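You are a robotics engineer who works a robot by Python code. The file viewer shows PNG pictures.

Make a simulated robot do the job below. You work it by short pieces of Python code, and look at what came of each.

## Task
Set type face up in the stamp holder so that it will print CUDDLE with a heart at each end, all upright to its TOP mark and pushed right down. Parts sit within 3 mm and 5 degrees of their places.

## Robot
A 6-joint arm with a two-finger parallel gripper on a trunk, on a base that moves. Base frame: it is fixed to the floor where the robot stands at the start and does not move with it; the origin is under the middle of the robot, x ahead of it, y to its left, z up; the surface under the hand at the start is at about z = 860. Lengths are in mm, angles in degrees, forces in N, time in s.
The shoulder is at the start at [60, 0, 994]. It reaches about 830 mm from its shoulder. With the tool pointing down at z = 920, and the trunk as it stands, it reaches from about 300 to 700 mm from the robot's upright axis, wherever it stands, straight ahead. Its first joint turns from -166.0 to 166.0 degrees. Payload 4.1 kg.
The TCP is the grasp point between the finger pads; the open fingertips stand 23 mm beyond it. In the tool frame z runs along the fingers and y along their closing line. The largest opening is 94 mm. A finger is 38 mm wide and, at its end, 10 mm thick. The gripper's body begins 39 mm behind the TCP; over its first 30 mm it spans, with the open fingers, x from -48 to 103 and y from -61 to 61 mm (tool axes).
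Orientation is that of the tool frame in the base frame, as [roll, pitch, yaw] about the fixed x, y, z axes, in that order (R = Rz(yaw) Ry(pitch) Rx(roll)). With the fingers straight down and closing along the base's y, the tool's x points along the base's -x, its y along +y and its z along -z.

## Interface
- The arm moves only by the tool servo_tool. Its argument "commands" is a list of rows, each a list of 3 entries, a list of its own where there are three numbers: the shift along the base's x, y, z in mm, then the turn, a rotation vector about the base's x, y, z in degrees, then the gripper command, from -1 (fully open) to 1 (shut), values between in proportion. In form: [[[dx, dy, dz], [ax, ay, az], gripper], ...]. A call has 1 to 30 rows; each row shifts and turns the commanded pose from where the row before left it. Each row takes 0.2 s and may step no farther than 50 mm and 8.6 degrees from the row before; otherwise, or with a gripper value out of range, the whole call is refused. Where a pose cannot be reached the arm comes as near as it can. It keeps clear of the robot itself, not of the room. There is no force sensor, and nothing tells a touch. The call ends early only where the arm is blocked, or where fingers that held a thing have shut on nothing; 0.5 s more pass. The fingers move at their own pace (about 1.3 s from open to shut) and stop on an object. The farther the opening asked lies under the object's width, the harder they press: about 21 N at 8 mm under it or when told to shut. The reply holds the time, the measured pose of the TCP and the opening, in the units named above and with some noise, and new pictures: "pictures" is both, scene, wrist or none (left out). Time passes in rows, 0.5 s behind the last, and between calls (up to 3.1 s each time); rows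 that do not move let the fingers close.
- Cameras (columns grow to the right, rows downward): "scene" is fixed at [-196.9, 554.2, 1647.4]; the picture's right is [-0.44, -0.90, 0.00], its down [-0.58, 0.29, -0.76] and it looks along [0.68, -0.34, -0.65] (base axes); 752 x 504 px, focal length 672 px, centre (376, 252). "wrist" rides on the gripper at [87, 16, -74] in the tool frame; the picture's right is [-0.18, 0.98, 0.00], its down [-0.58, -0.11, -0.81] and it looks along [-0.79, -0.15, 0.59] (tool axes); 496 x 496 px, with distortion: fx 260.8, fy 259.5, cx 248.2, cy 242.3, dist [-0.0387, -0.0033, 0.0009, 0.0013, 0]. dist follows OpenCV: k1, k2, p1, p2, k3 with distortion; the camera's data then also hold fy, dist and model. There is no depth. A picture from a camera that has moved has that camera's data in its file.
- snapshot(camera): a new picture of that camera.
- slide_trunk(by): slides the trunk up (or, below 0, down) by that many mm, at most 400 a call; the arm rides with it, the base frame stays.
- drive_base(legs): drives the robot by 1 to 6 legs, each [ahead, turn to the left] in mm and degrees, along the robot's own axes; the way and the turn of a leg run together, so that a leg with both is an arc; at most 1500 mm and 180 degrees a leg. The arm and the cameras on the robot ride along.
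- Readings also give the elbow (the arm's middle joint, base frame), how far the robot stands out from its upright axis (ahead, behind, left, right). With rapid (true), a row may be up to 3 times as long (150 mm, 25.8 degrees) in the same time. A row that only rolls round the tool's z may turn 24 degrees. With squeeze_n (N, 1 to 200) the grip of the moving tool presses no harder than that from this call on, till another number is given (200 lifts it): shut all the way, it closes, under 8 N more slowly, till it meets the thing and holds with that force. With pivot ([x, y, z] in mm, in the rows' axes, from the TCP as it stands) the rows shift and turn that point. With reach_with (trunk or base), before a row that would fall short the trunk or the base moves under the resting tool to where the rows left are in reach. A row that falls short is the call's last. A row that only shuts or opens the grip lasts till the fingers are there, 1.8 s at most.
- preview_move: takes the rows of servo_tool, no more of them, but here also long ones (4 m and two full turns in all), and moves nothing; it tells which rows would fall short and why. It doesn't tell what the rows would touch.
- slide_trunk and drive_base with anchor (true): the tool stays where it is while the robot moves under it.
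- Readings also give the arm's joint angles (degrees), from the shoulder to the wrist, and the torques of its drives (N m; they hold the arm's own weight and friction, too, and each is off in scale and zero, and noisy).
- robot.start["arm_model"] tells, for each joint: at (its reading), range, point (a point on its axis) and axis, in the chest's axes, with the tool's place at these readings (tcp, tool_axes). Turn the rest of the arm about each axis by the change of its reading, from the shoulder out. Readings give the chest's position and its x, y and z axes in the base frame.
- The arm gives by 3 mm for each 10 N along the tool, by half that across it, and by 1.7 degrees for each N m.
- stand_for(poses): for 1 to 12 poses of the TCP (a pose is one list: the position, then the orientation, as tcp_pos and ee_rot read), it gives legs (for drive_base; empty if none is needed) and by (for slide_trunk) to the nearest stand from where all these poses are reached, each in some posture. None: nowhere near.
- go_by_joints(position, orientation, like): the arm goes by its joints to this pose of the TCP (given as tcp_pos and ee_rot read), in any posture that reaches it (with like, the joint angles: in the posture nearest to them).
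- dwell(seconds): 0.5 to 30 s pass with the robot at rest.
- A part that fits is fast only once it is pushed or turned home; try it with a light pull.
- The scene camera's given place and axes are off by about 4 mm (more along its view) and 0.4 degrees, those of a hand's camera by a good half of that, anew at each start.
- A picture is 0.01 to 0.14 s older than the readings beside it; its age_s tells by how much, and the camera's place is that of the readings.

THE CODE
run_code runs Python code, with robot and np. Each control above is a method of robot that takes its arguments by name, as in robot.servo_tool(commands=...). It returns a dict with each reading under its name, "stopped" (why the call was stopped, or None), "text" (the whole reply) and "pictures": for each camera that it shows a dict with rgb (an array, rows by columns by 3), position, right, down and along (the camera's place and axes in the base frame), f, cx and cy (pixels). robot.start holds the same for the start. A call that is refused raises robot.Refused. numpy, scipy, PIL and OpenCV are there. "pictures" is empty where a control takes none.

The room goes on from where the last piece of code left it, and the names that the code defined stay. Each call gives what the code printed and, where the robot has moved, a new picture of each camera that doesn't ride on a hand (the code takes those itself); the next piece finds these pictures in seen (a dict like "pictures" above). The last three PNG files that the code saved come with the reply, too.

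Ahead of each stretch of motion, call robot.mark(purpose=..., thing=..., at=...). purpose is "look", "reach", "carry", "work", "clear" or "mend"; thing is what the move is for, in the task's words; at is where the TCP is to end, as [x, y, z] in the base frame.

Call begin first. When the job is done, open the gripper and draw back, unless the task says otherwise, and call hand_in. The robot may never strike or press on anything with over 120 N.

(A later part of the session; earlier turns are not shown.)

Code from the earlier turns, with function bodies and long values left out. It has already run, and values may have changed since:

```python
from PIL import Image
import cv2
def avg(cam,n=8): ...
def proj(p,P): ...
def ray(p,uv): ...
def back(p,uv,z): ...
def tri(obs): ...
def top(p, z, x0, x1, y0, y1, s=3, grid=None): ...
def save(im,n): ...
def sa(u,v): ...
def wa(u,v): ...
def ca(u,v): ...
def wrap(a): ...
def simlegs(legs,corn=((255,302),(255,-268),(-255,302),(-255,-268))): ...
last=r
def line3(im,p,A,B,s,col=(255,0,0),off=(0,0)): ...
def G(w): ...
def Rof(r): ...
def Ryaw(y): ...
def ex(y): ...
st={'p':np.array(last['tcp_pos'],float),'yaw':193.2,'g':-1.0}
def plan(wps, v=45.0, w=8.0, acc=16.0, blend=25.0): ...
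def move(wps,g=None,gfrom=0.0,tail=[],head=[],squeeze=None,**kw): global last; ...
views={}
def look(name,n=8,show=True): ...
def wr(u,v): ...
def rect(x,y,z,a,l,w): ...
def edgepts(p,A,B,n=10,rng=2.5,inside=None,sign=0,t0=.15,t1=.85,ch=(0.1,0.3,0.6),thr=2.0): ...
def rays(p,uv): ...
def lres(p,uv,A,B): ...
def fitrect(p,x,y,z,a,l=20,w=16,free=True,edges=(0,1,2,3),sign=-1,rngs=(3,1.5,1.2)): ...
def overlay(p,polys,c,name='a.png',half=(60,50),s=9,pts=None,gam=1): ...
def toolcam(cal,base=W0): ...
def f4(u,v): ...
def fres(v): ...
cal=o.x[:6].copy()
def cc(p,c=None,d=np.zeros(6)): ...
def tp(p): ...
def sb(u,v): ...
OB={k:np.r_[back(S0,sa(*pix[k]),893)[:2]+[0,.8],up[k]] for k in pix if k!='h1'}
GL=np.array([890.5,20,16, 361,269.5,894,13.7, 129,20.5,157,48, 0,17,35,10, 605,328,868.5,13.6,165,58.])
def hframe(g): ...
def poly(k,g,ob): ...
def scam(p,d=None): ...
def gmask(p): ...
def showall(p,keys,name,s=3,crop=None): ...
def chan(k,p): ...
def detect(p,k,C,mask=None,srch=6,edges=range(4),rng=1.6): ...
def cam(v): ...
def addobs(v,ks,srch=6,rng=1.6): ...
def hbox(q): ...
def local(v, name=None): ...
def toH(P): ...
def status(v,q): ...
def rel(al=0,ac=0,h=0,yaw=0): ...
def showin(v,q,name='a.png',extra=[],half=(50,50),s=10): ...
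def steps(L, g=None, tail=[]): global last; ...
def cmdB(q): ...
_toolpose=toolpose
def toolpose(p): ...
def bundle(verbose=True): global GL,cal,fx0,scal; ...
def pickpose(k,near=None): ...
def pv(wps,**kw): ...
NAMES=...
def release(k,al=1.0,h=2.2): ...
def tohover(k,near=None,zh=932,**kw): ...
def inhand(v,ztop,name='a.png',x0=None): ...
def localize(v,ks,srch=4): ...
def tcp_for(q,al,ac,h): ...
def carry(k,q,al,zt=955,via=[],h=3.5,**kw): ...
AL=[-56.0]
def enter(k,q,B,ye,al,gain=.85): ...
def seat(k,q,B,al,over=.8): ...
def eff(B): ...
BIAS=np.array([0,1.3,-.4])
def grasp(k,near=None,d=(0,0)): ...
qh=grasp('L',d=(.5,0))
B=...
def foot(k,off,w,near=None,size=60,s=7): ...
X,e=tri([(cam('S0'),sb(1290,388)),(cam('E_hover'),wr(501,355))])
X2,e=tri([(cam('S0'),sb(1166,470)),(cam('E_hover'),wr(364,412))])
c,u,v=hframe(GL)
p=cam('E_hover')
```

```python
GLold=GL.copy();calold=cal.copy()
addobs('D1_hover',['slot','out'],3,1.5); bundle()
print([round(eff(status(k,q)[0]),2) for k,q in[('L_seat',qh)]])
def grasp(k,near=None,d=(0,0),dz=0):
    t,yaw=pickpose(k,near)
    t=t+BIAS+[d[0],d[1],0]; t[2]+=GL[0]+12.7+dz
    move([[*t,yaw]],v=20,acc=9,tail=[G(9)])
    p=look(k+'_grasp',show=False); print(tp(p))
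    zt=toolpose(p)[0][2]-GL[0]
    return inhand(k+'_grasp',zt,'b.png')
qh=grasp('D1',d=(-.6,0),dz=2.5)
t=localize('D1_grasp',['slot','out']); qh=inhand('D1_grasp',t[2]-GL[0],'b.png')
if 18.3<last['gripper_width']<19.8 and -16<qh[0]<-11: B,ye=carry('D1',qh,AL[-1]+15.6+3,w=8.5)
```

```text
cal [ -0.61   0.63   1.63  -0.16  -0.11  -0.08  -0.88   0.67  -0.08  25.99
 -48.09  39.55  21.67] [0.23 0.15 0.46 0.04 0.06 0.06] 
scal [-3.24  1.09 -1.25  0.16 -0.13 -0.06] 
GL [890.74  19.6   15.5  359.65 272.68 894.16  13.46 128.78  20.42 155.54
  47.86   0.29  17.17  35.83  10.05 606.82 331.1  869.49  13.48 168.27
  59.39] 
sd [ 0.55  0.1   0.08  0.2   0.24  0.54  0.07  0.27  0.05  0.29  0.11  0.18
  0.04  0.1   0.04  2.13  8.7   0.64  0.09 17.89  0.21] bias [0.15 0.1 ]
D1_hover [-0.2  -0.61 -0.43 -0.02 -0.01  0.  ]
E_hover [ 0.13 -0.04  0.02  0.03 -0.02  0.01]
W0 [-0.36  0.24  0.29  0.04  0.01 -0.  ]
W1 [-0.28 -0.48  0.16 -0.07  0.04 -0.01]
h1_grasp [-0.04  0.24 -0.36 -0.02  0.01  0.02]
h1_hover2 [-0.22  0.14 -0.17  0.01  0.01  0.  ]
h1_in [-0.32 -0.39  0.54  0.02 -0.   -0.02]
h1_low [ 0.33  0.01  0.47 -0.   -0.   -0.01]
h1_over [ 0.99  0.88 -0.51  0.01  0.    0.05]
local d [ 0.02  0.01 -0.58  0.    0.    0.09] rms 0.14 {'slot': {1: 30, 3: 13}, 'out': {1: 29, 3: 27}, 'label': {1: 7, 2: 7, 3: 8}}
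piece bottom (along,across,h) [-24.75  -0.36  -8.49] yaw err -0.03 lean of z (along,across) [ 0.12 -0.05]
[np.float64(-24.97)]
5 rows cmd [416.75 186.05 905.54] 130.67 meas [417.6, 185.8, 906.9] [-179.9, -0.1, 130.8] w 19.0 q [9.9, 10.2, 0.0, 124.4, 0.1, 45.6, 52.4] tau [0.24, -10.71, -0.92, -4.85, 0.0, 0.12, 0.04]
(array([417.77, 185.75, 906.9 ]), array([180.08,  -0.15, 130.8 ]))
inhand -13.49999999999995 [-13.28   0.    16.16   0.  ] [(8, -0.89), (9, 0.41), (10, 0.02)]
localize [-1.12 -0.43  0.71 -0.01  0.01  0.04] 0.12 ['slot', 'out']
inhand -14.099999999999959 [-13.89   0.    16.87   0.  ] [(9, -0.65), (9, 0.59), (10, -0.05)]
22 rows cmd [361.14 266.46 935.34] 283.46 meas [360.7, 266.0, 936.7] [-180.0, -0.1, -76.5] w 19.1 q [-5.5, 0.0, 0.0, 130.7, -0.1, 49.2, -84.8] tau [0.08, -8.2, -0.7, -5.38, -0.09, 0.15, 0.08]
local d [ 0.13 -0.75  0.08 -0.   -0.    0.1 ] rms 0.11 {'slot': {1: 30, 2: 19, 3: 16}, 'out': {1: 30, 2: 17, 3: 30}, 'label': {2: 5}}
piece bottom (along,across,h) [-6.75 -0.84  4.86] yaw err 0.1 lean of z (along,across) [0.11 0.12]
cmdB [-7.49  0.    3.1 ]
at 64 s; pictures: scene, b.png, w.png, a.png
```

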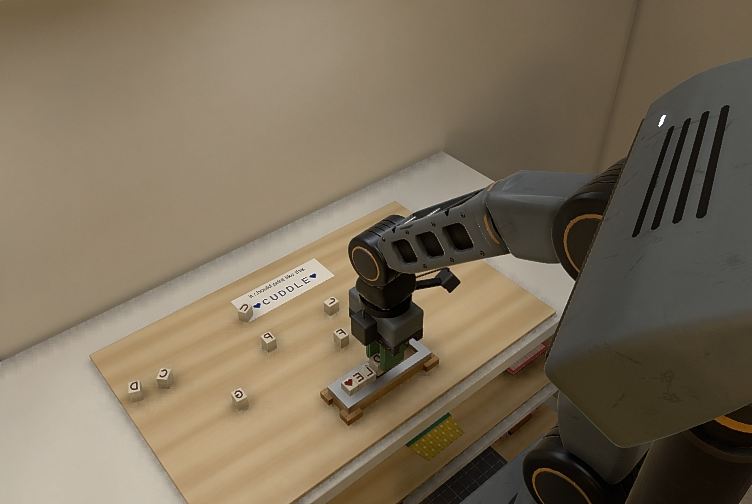

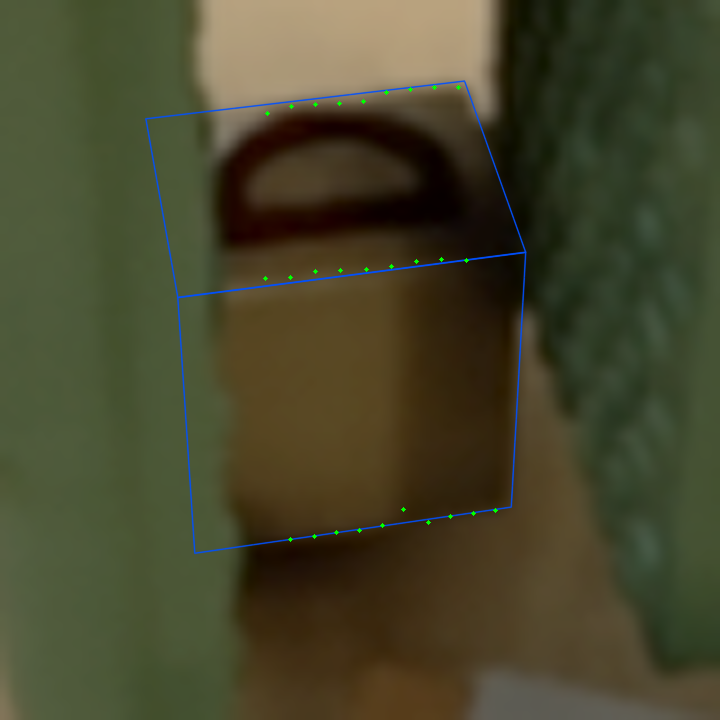

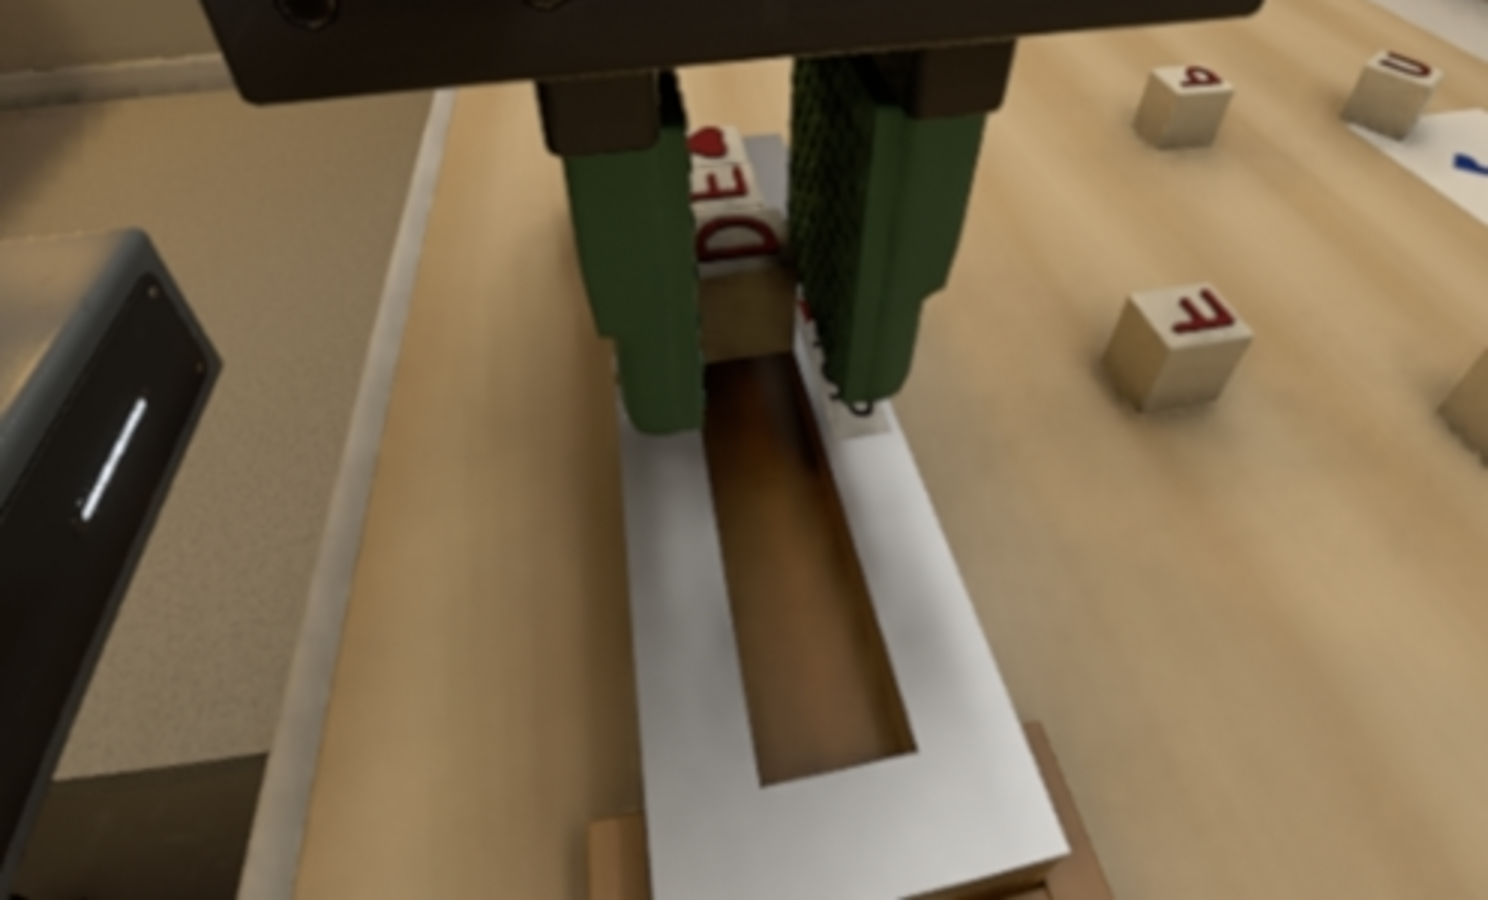

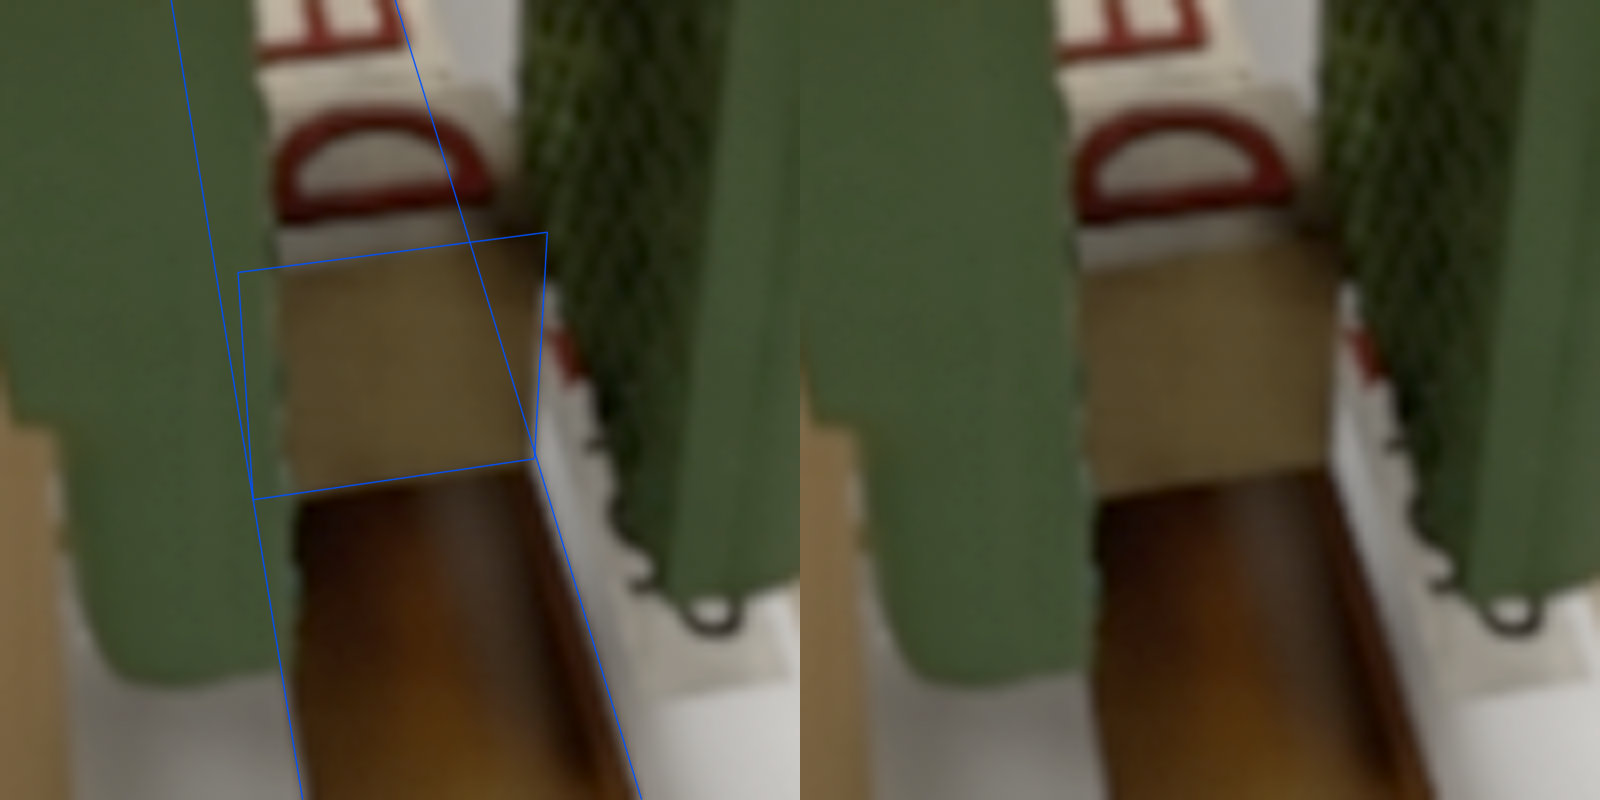

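```python
B,ye=enter('D1',qh,B,ye,AL[-1]+15.6+1.6,gain=.8)
if B[2]<-1.4: B,ye=seat('D1',qh,B,AL[-1]+15.55,over=.6); print(eff(B))
```

```text
cmd [361.63 267.54 927.87] 283.39 meas [363.3, 267.3, 929.9] [-180.0, -0.1, -76.5] w 19.1 q [-5.5, 1.2, 0.0, 130.9, -0.1, 47.9, -84.7] tau [0.38, -8.37, -0.49, -5.43, -0.09, -0.05, 0.08] None
local d [-1.18 -0.79  0.19 -0.   -0.    0.05] rms 0.15 {'slot': {1: 30, 2: 20, 3: 16}, 'out': {1: 30, 2: 25, 3: 30}, 'label': {}}
piece bottom (along,across,h) [-6.98  0.24 -2.55] yaw err 0.08 lean of z (along,across) [0.13 0.01]
cmdB [-8.43  0.75 -4.36]
cmd [360.94 270.42 920.04] 283.39 meas [361.5, 268.4, 922.8] [-180.0, -0.1, -76.4] w 19.1 q [-6.0, 2.1, 0.0, 131.2, -0.2, 46.7, -84.2] tau [0.03, -7.32, -0.47, -4.98, 0.42, -0.46, 0.01] None
local d [-0.5  -0.38  0.11 -0.    0.    0.11] rms 0.16 {'slot': {1: 30, 2: 21, 3: 13}, 'out': {1: 30, 2: 19, 3: 29}, 'label': {}}
piece bottom (along,across,h) [-9.08  0.21 -8.66] yaw err 0.17 lean of z (along,across) [0.12 0.03]
cmdB [-11.39   0.75 -12.2 ]
-9.123303781715624
at 66 s; pictures: scene, a.png
```

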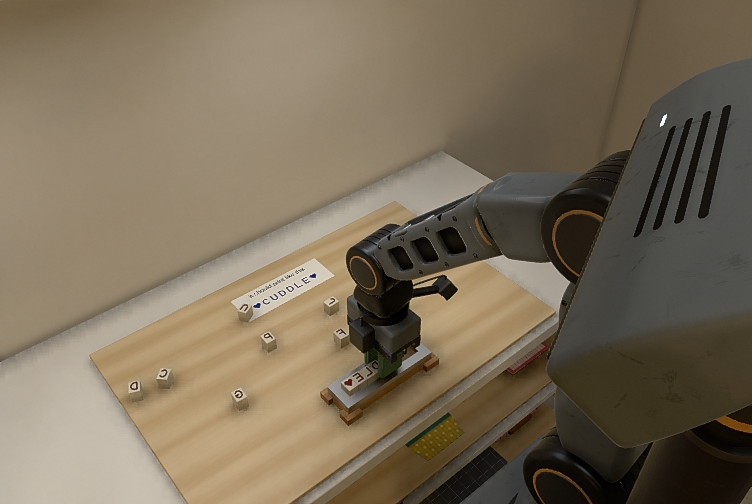

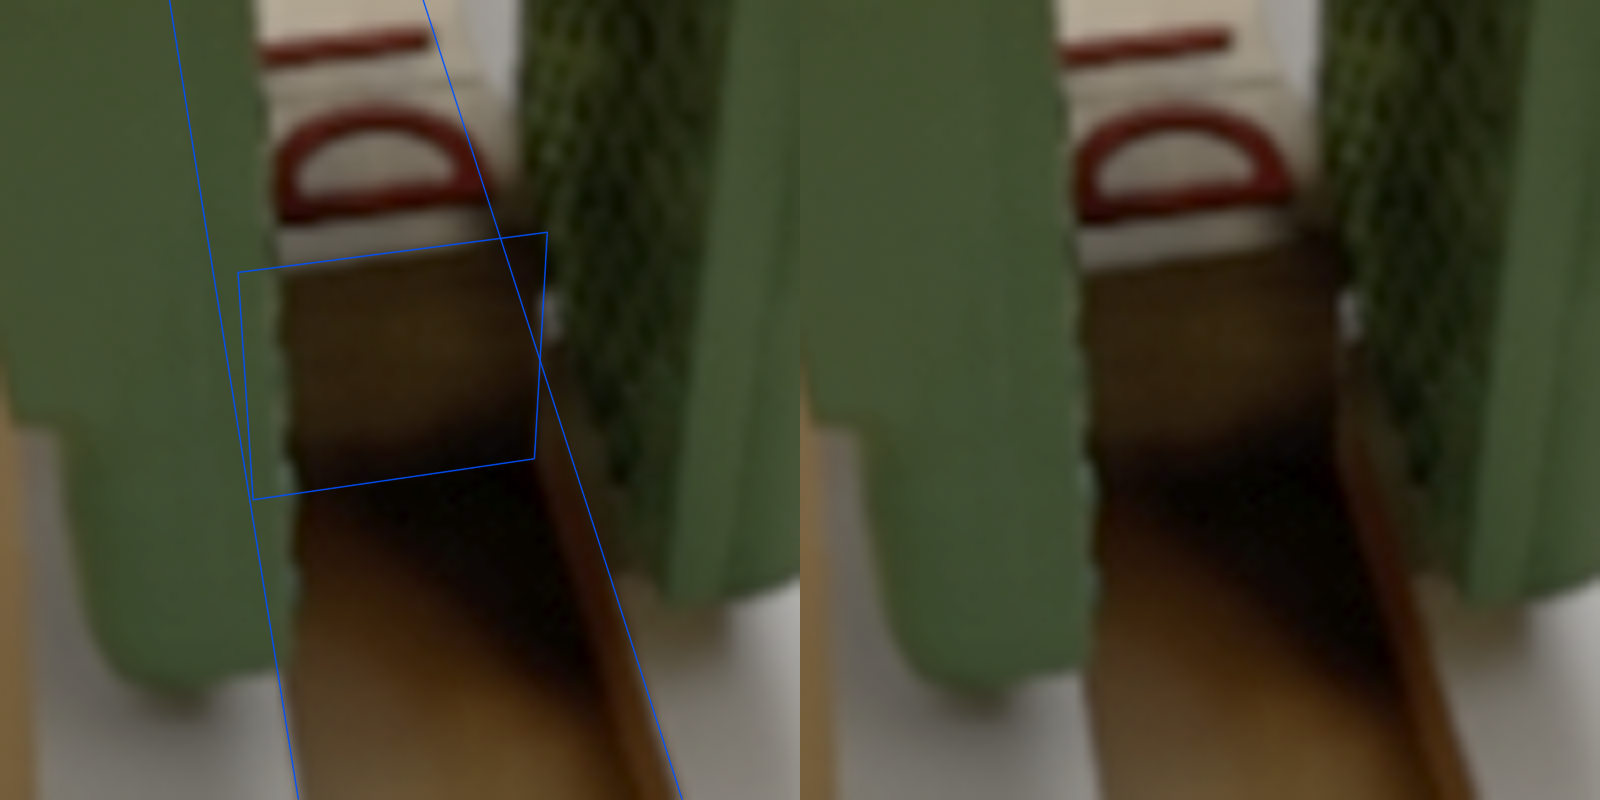

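```python
AL.append(eff(B))
OFF=11.5
t,yaw=pickpose('D2'); r_=pv([[*st['p'][:2],958,st['yaw']],[t[0],t[1],952,yaw],[t[0],t[1],904,yaw]],blend=18); print(r_)
if 'every row' in r_[0]:
    release('D1',1.0,2.6)
    tohover('D2')
    p=cc(views['D2_hover']); T=poly('D2',GL,OB);T2=poly('C',GL,OB)
    overlay(p,[T,T2],(T.mean(0)+T2.mean(0))/2,half=(70,70),s=8,gam=.7)
```

```text
('every row is in reach', 12)
cmd [361.18 269.45 922.64] 283.39 meas [363.6, 267.5, 924.6] [179.9, -0.1, -76.4] w 36.0 q [-5.8, 2.0, 0.0, 131.0, -0.2, 46.9, -84.4] tau [0.75, -9.25, -0.33, -4.91, -0.01, 0.05, 0.02] None
12 rows cmd [487.92 585.36 932.  ] 260.68 meas [488.9, 587.3, 935.5] [-179.8, 0.1, -99.6] w 36.0 q [-31.4, 50.8, 0.0, 54.2, -0.1, 74.9, -35.9] tau [0.7, -20.9, -0.6, -6.33, 0.04, 0.17, -0.01]
(array([489.17, 587.14, 935.31]), array([180.15,   0.08, 260.43]))
at 70 s; pictures: scene, w.png, a.png
```

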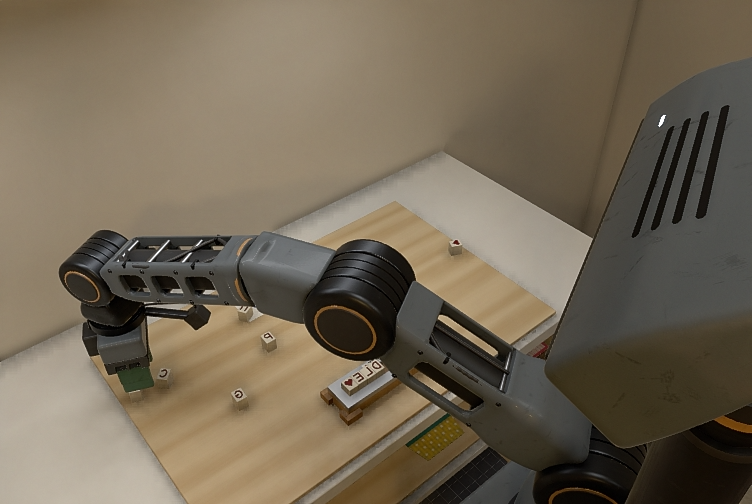

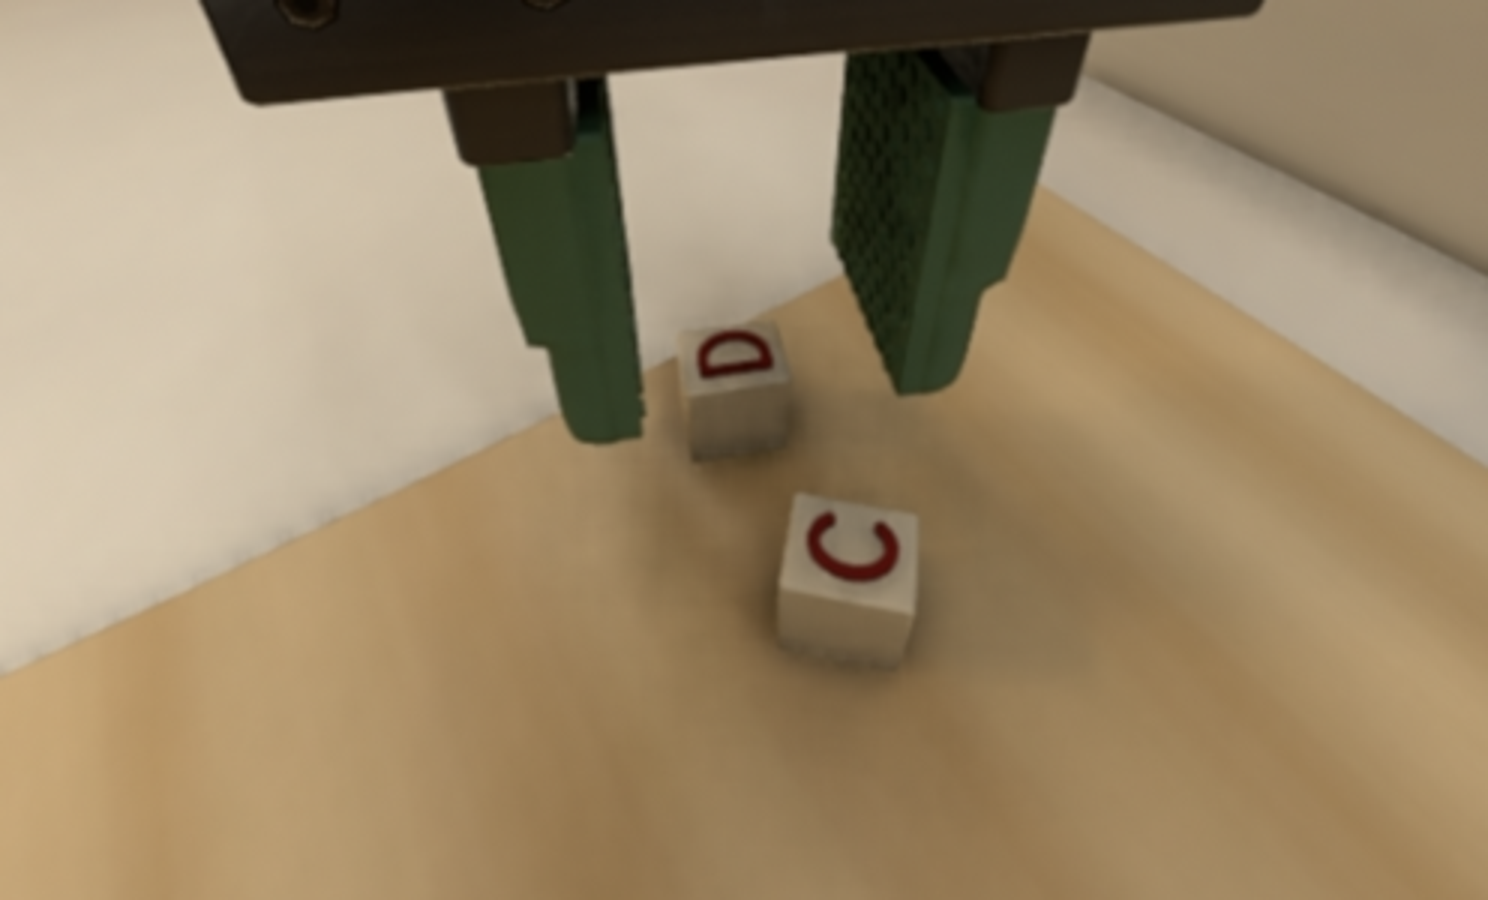

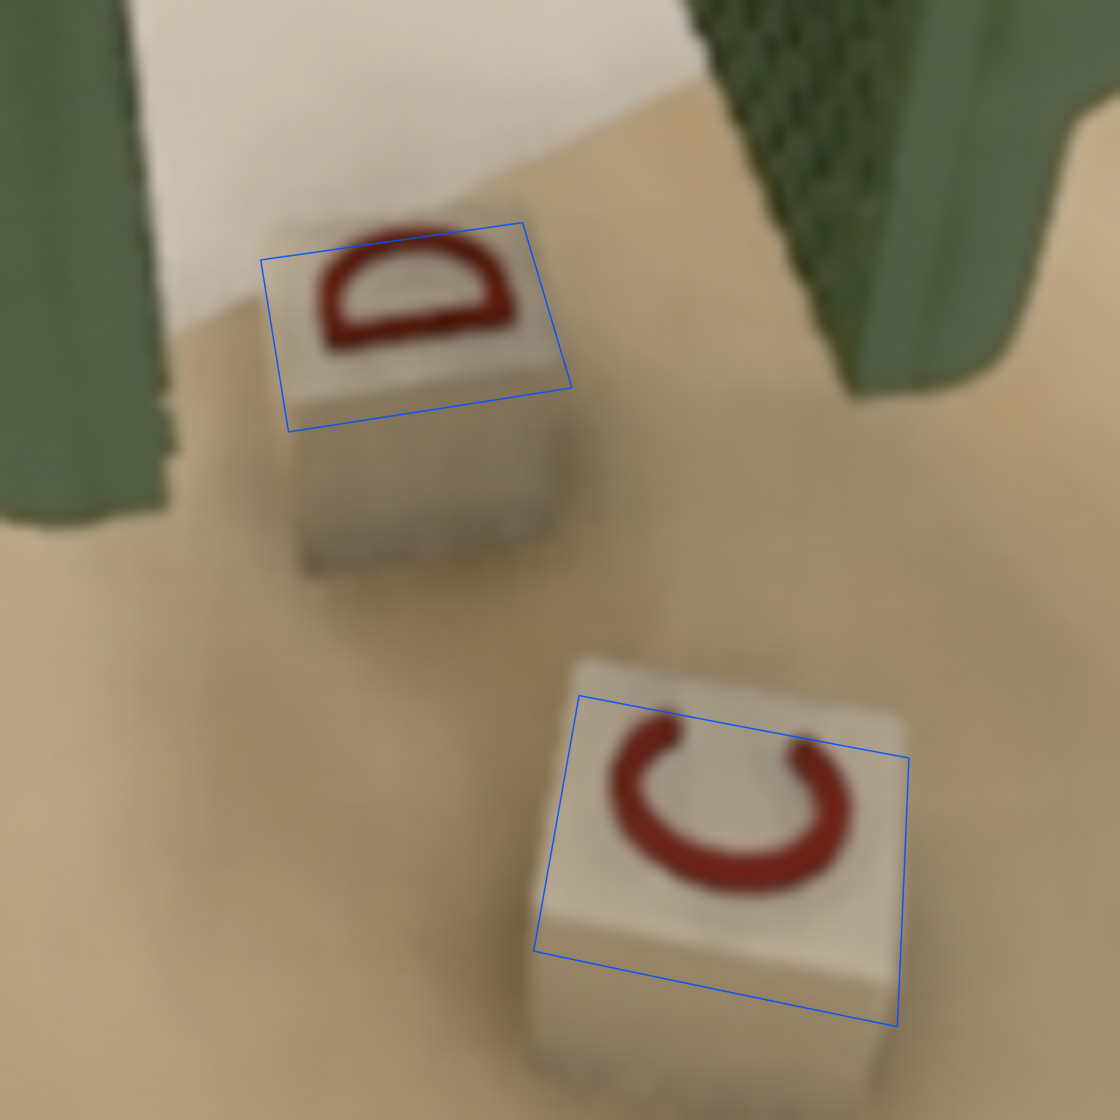

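```python
p0=views['D2_hover']; p=look('D2_hover2',show=False); print(_toolpose(p0)[0],_toolpose(p)[0])
for v in('D2_hover','D2_hover2'):
    p=cc(views[v]); t,R=toolpose(views[v])
    q,E,e=fitrect(p,OB['C'][0],OB['C'][1]+2.3,GL[0],OB['C'][2],19.6,15.6); print(v,q,e,OB['C'])
    Cc=rect(q[0],q[1],GL[0],*q[2:]); print((Cc-t)@R)
    dd=q[:2]-OB['C'][:2]; Dc=poly('D2',GL,OB)+[dd[0],dd[1],0]; print('D',(Dc.mean(0)-t)@R)
overlay(p,[Cc,Dc],(Cc.mean(0)+Dc.mean(0))/2,half=(70,70),s=8,gam=.7);
```

```text
[489.44 586.97 935.12] [489.44 586.97 935.12]
D2_hover [494.7  556.54 -31.84  19.96  15.81] 0.1015109305182072 [493.8  554.41 -32.22]
[[ 25.78 -22.66  44.59]
 [ 18.22  -4.19  44.55]
 [ 32.85   1.8   44.52]
 [ 40.42 -16.66  44.56]]
D [-11.72   0.57  44.58]
D2_hover2 [494.7  556.54 -31.92  19.95  15.8 ] 0.11038261320943 [493.8  554.41 -32.22]
[[ 25.8  -22.65  44.59]
 [ 18.21  -4.2   44.55]
 [ 32.83   1.81  44.52]
 [ 40.42 -16.64  44.56]]
D [-11.73   0.58  44.58]
at 70 s; pictures: a.png
```

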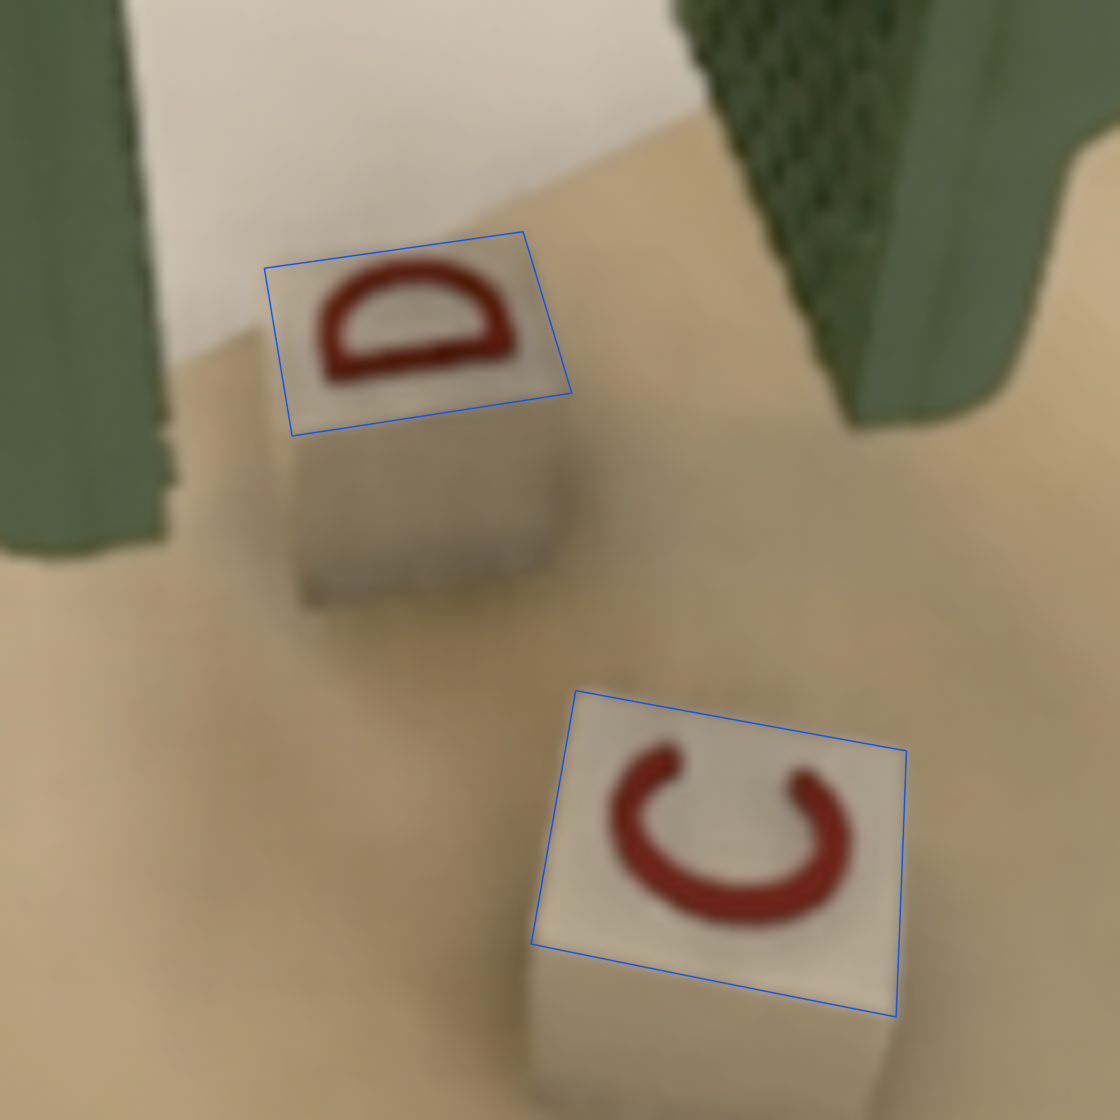

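```python
def grasp_at(k,t,yaw):
    move([[*t,yaw]],v=20,acc=9,tail=[G(9)])
    p=look(k+'_grasp',show=False); print(tp(p))
    return inhand(k+'_grasp',toolpose(p)[0][2]-GL[0],'b.png')
yaw=st['yaw']; t=st['p']+1.2*ex(yaw)+2.3*ex(yaw+90); t[2]=902.8
qh=grasp_at('D2',t,yaw)
Image.fromarray(views['D2_grasp']['rgb'][60:280,130:370]).resize((960,880),Image.BICUBIC).rotate(180).save('c.png')
t=localize('D2_grasp',['C']); print(t)
```

```text
5 rows cmd [489.99 583.8  902.8 ] 260.68 meas [491.8, 583.9, 905.6] [-179.9, 0.0, -99.5] w 19.1 q [-31.0, 52.2, 0.0, 56.7, -0.1, 71.1, -36.3] tau [0.45, -21.39, -0.61, -6.28, -0.02, 0.08, 0.02]
(array([491.76, 583.95, 905.99]), array([180.07,   0.02, 260.53]))
inhand -14.89999999999997 [-14.43   0.    15.24   0.  ] [(10, -0.26), (9, 0.35), (7, -0.03)]
localize [-0.56 -1.12 -0.96 -0.    0.01 -0.01] 0.22 ['C']
[491.2  582.83 905.02]
at 72 s; pictures: scene, b.png, c.png
```

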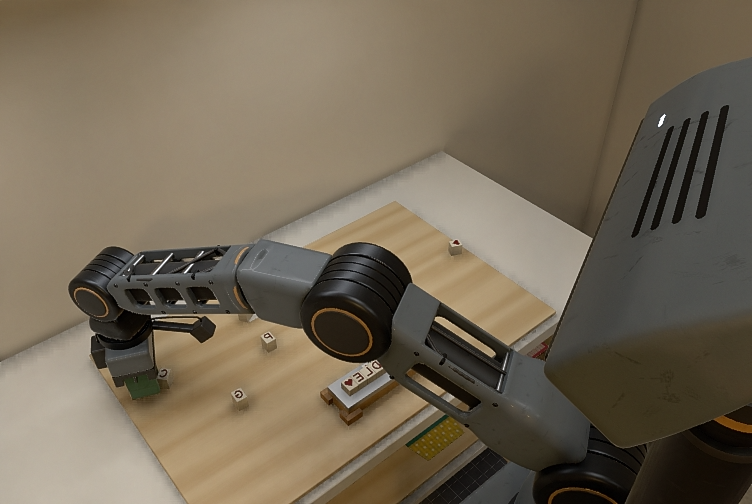

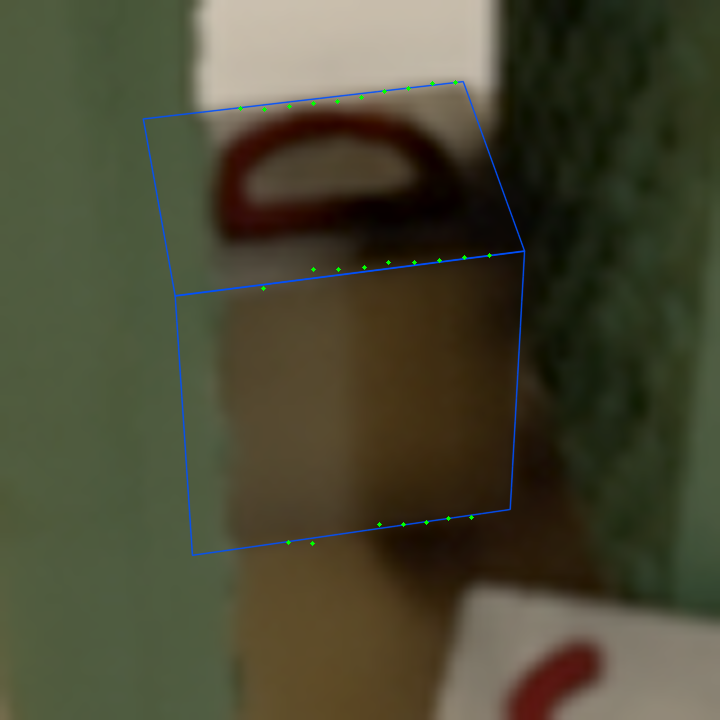

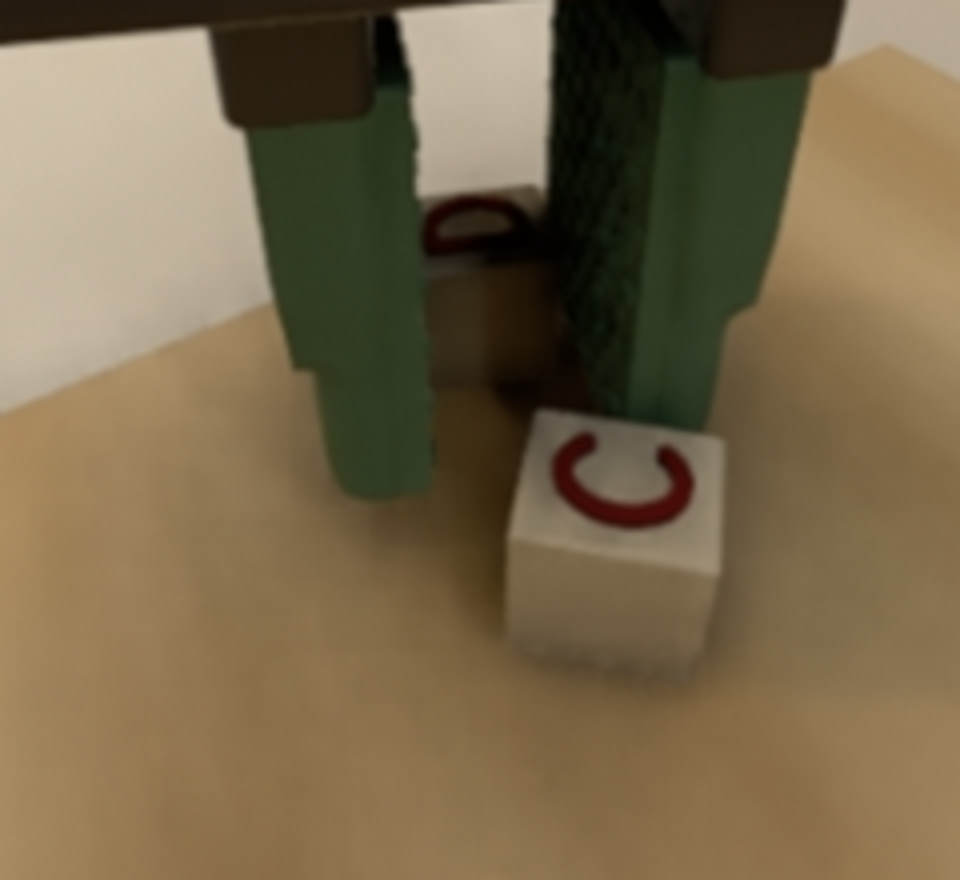

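```python
qh=inhand('D2_grasp',t[2]-GL[0],None)
def carry(k,q,al,zt=964,lift=(0,0),h=3.2,**kw):
    t,yaw=tcp_for(q,al,0,h)
    robot.mark(purpose='carry',thing=NAMES[k],at=[float(t[0]),float(t[1]),float(t[2]-h-8.5)])
    move([[st['p'][0]+lift[0],st['p'][1]+lift[1],952,st['yaw']],[t[0],t[1],zt,yaw],[*t,yaw]],blend=18,**kw)
    p=look(k+'_low')
    B,ye=status(k+'_low',q); print('cmdB',cmdB(q)); showin(k+'_low',q,s=8)
    return B,ye
B,ye=carry('D2',qh,AL[-1]+15.6+3.5,lift=(0,3),acc=13)
```

```text
inhand -13.799999999999955 [-13.4    0.    14.28   0.  ] [(10, -0.44), (9, 0.35), (7, 0.17)]
13 rows cmd [364.81 251.11 932.44] 283.46 meas [365.0, 250.4, 935.4] [179.8, -0.1, -76.8] w 19.3 q [-2.6, 0.3, 0.0, 130.7, -0.2, 49.1, -87.3] tau [0.2, -8.27, -0.84, -5.57, 0.02, 0.2, 0.06]
local d [-0.32 -0.25 -0.13 -0.    0.    0.11] rms 0.09 {'slot': {1: 28, 2: 17, 3: 14}, 'out': {1: 30, 2: 30, 3: 30}, 'label': {}}
piece bottom (along,across,h) [ 9.8  -0.11  6.01] yaw err -0.13 lean of z (along,across) [ 0.13 -0.14]
cmdB [ 8.78 -0.    2.8 ]
at 75 s; pictures: scene, w.png, a.png
```

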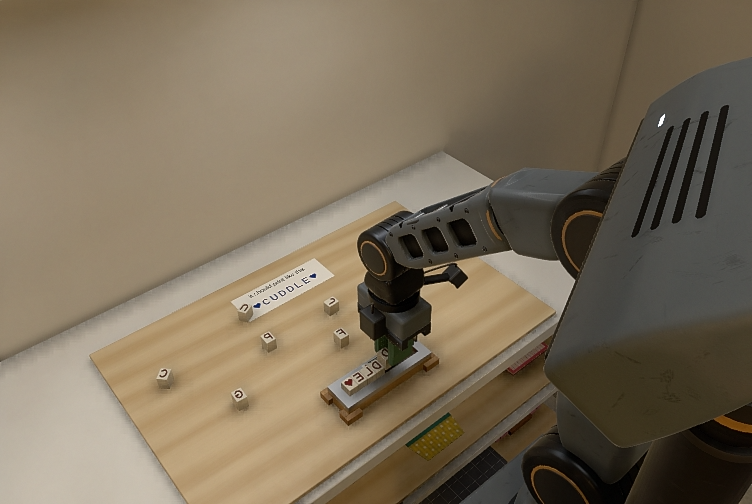

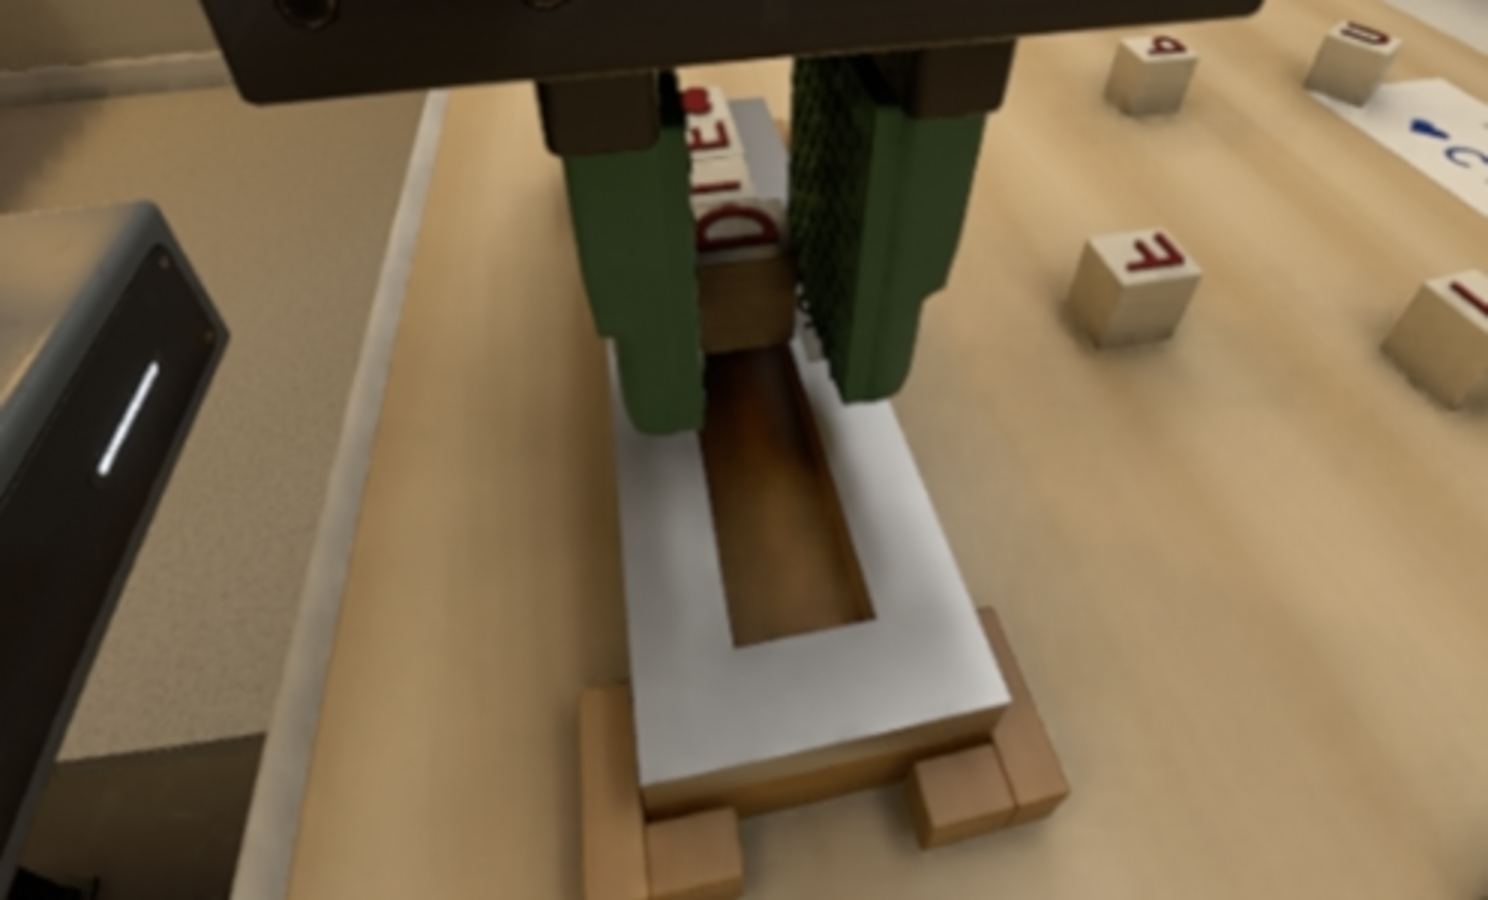

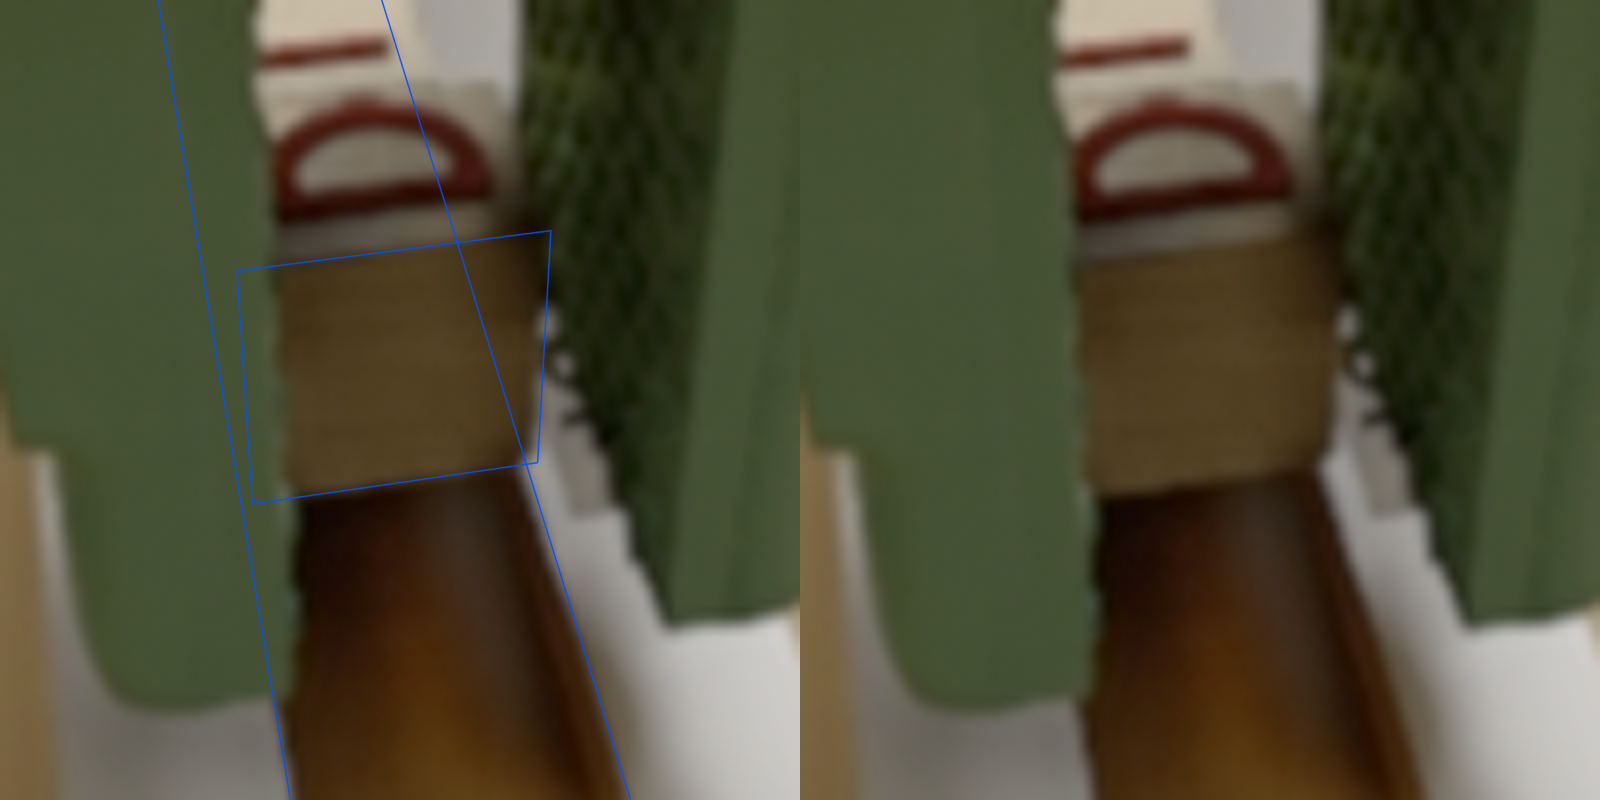

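```python
def seat(k,q,B,al,over=.8):
    da=al-over-B[0]; d1=-6.9-B[2]
    robot.mark(purpose='work',thing=NAMES[k],at=[float(x) for x in np.array(last['tcp_pos'])+hframe(GL)[2]*(al-B[0])+[0,0,-8.7-B[2]]])
    steps([(da*.3,0,d1*.5),(da*.4,0,d1*.4),(da*.3,0,d1*.1),(0,0,-2.4),(0,0,-2.4)])
    look(k+'_seat',show=False); B,ye=status(k+'_seat',q); print('cmdB',cmdB(q)); showin(k+'_seat',q,s=8)
    return B,ye
B,ye=enter('D2',qh,B,ye,AL[-1]+15.6+1.6,gain=.5)
if B[2]<-1.4: B,ye=seat('D2',qh,B,AL[-1]+15.6,over=.5); print(eff(B))
```

```text
cmd [364.51 252.8  923.84] 283.55 meas [365.4, 251.7, 927.7] [-179.9, -0.2, -76.3] w 19.3 q [-3.0, 1.3, 0.0, 131.4, -0.3, 47.3, -87.3] tau [0.09, -8.4, -0.83, -4.62, 0.04, 0.14, 0.09] None
local d [-0.5   0.02 -1.29  0.    0.    0.06] rms 0.13 {'slot': {1: 25, 2: 18, 3: 9}, 'out': {1: 30, 2: 30, 3: 30}, 'label': {}}
piece bottom (along,across,h) [ 7.92 -0.33 -3.21] yaw err 0.23 lean of z (along,across) [0.21 0.01]
cmdB [ 7.06  0.08 -5.81]
cmd [364.05 254.69 915.35] 283.55 meas [365.3, 253.5, 921.1] [-179.8, -0.2, -76.3] w 19.3 q [-3.2, 2.1, 0.0, 131.6, -0.3, 46.2, -87.2] tau [-0.63, -4.61, -0.41, -2.47, 0.64, -0.29, 0.03] None
local d [-0.44  0.16 -0.1   0.    0.    0.01] rms 0.18 {'slot': {1: 24, 2: 19, 3: 11}, 'out': {1: 30, 2: 30, 3: 28}, 'label': {}}
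piece bottom (along,across,h) [ 7.2   0.25 -8.14] yaw err 0.29 lean of z (along,across) [0.23 0.15]
cmdB [  5.12   0.08 -14.3 ]
6.610564167846011
at 77 s; pictures: scene, a.png
```

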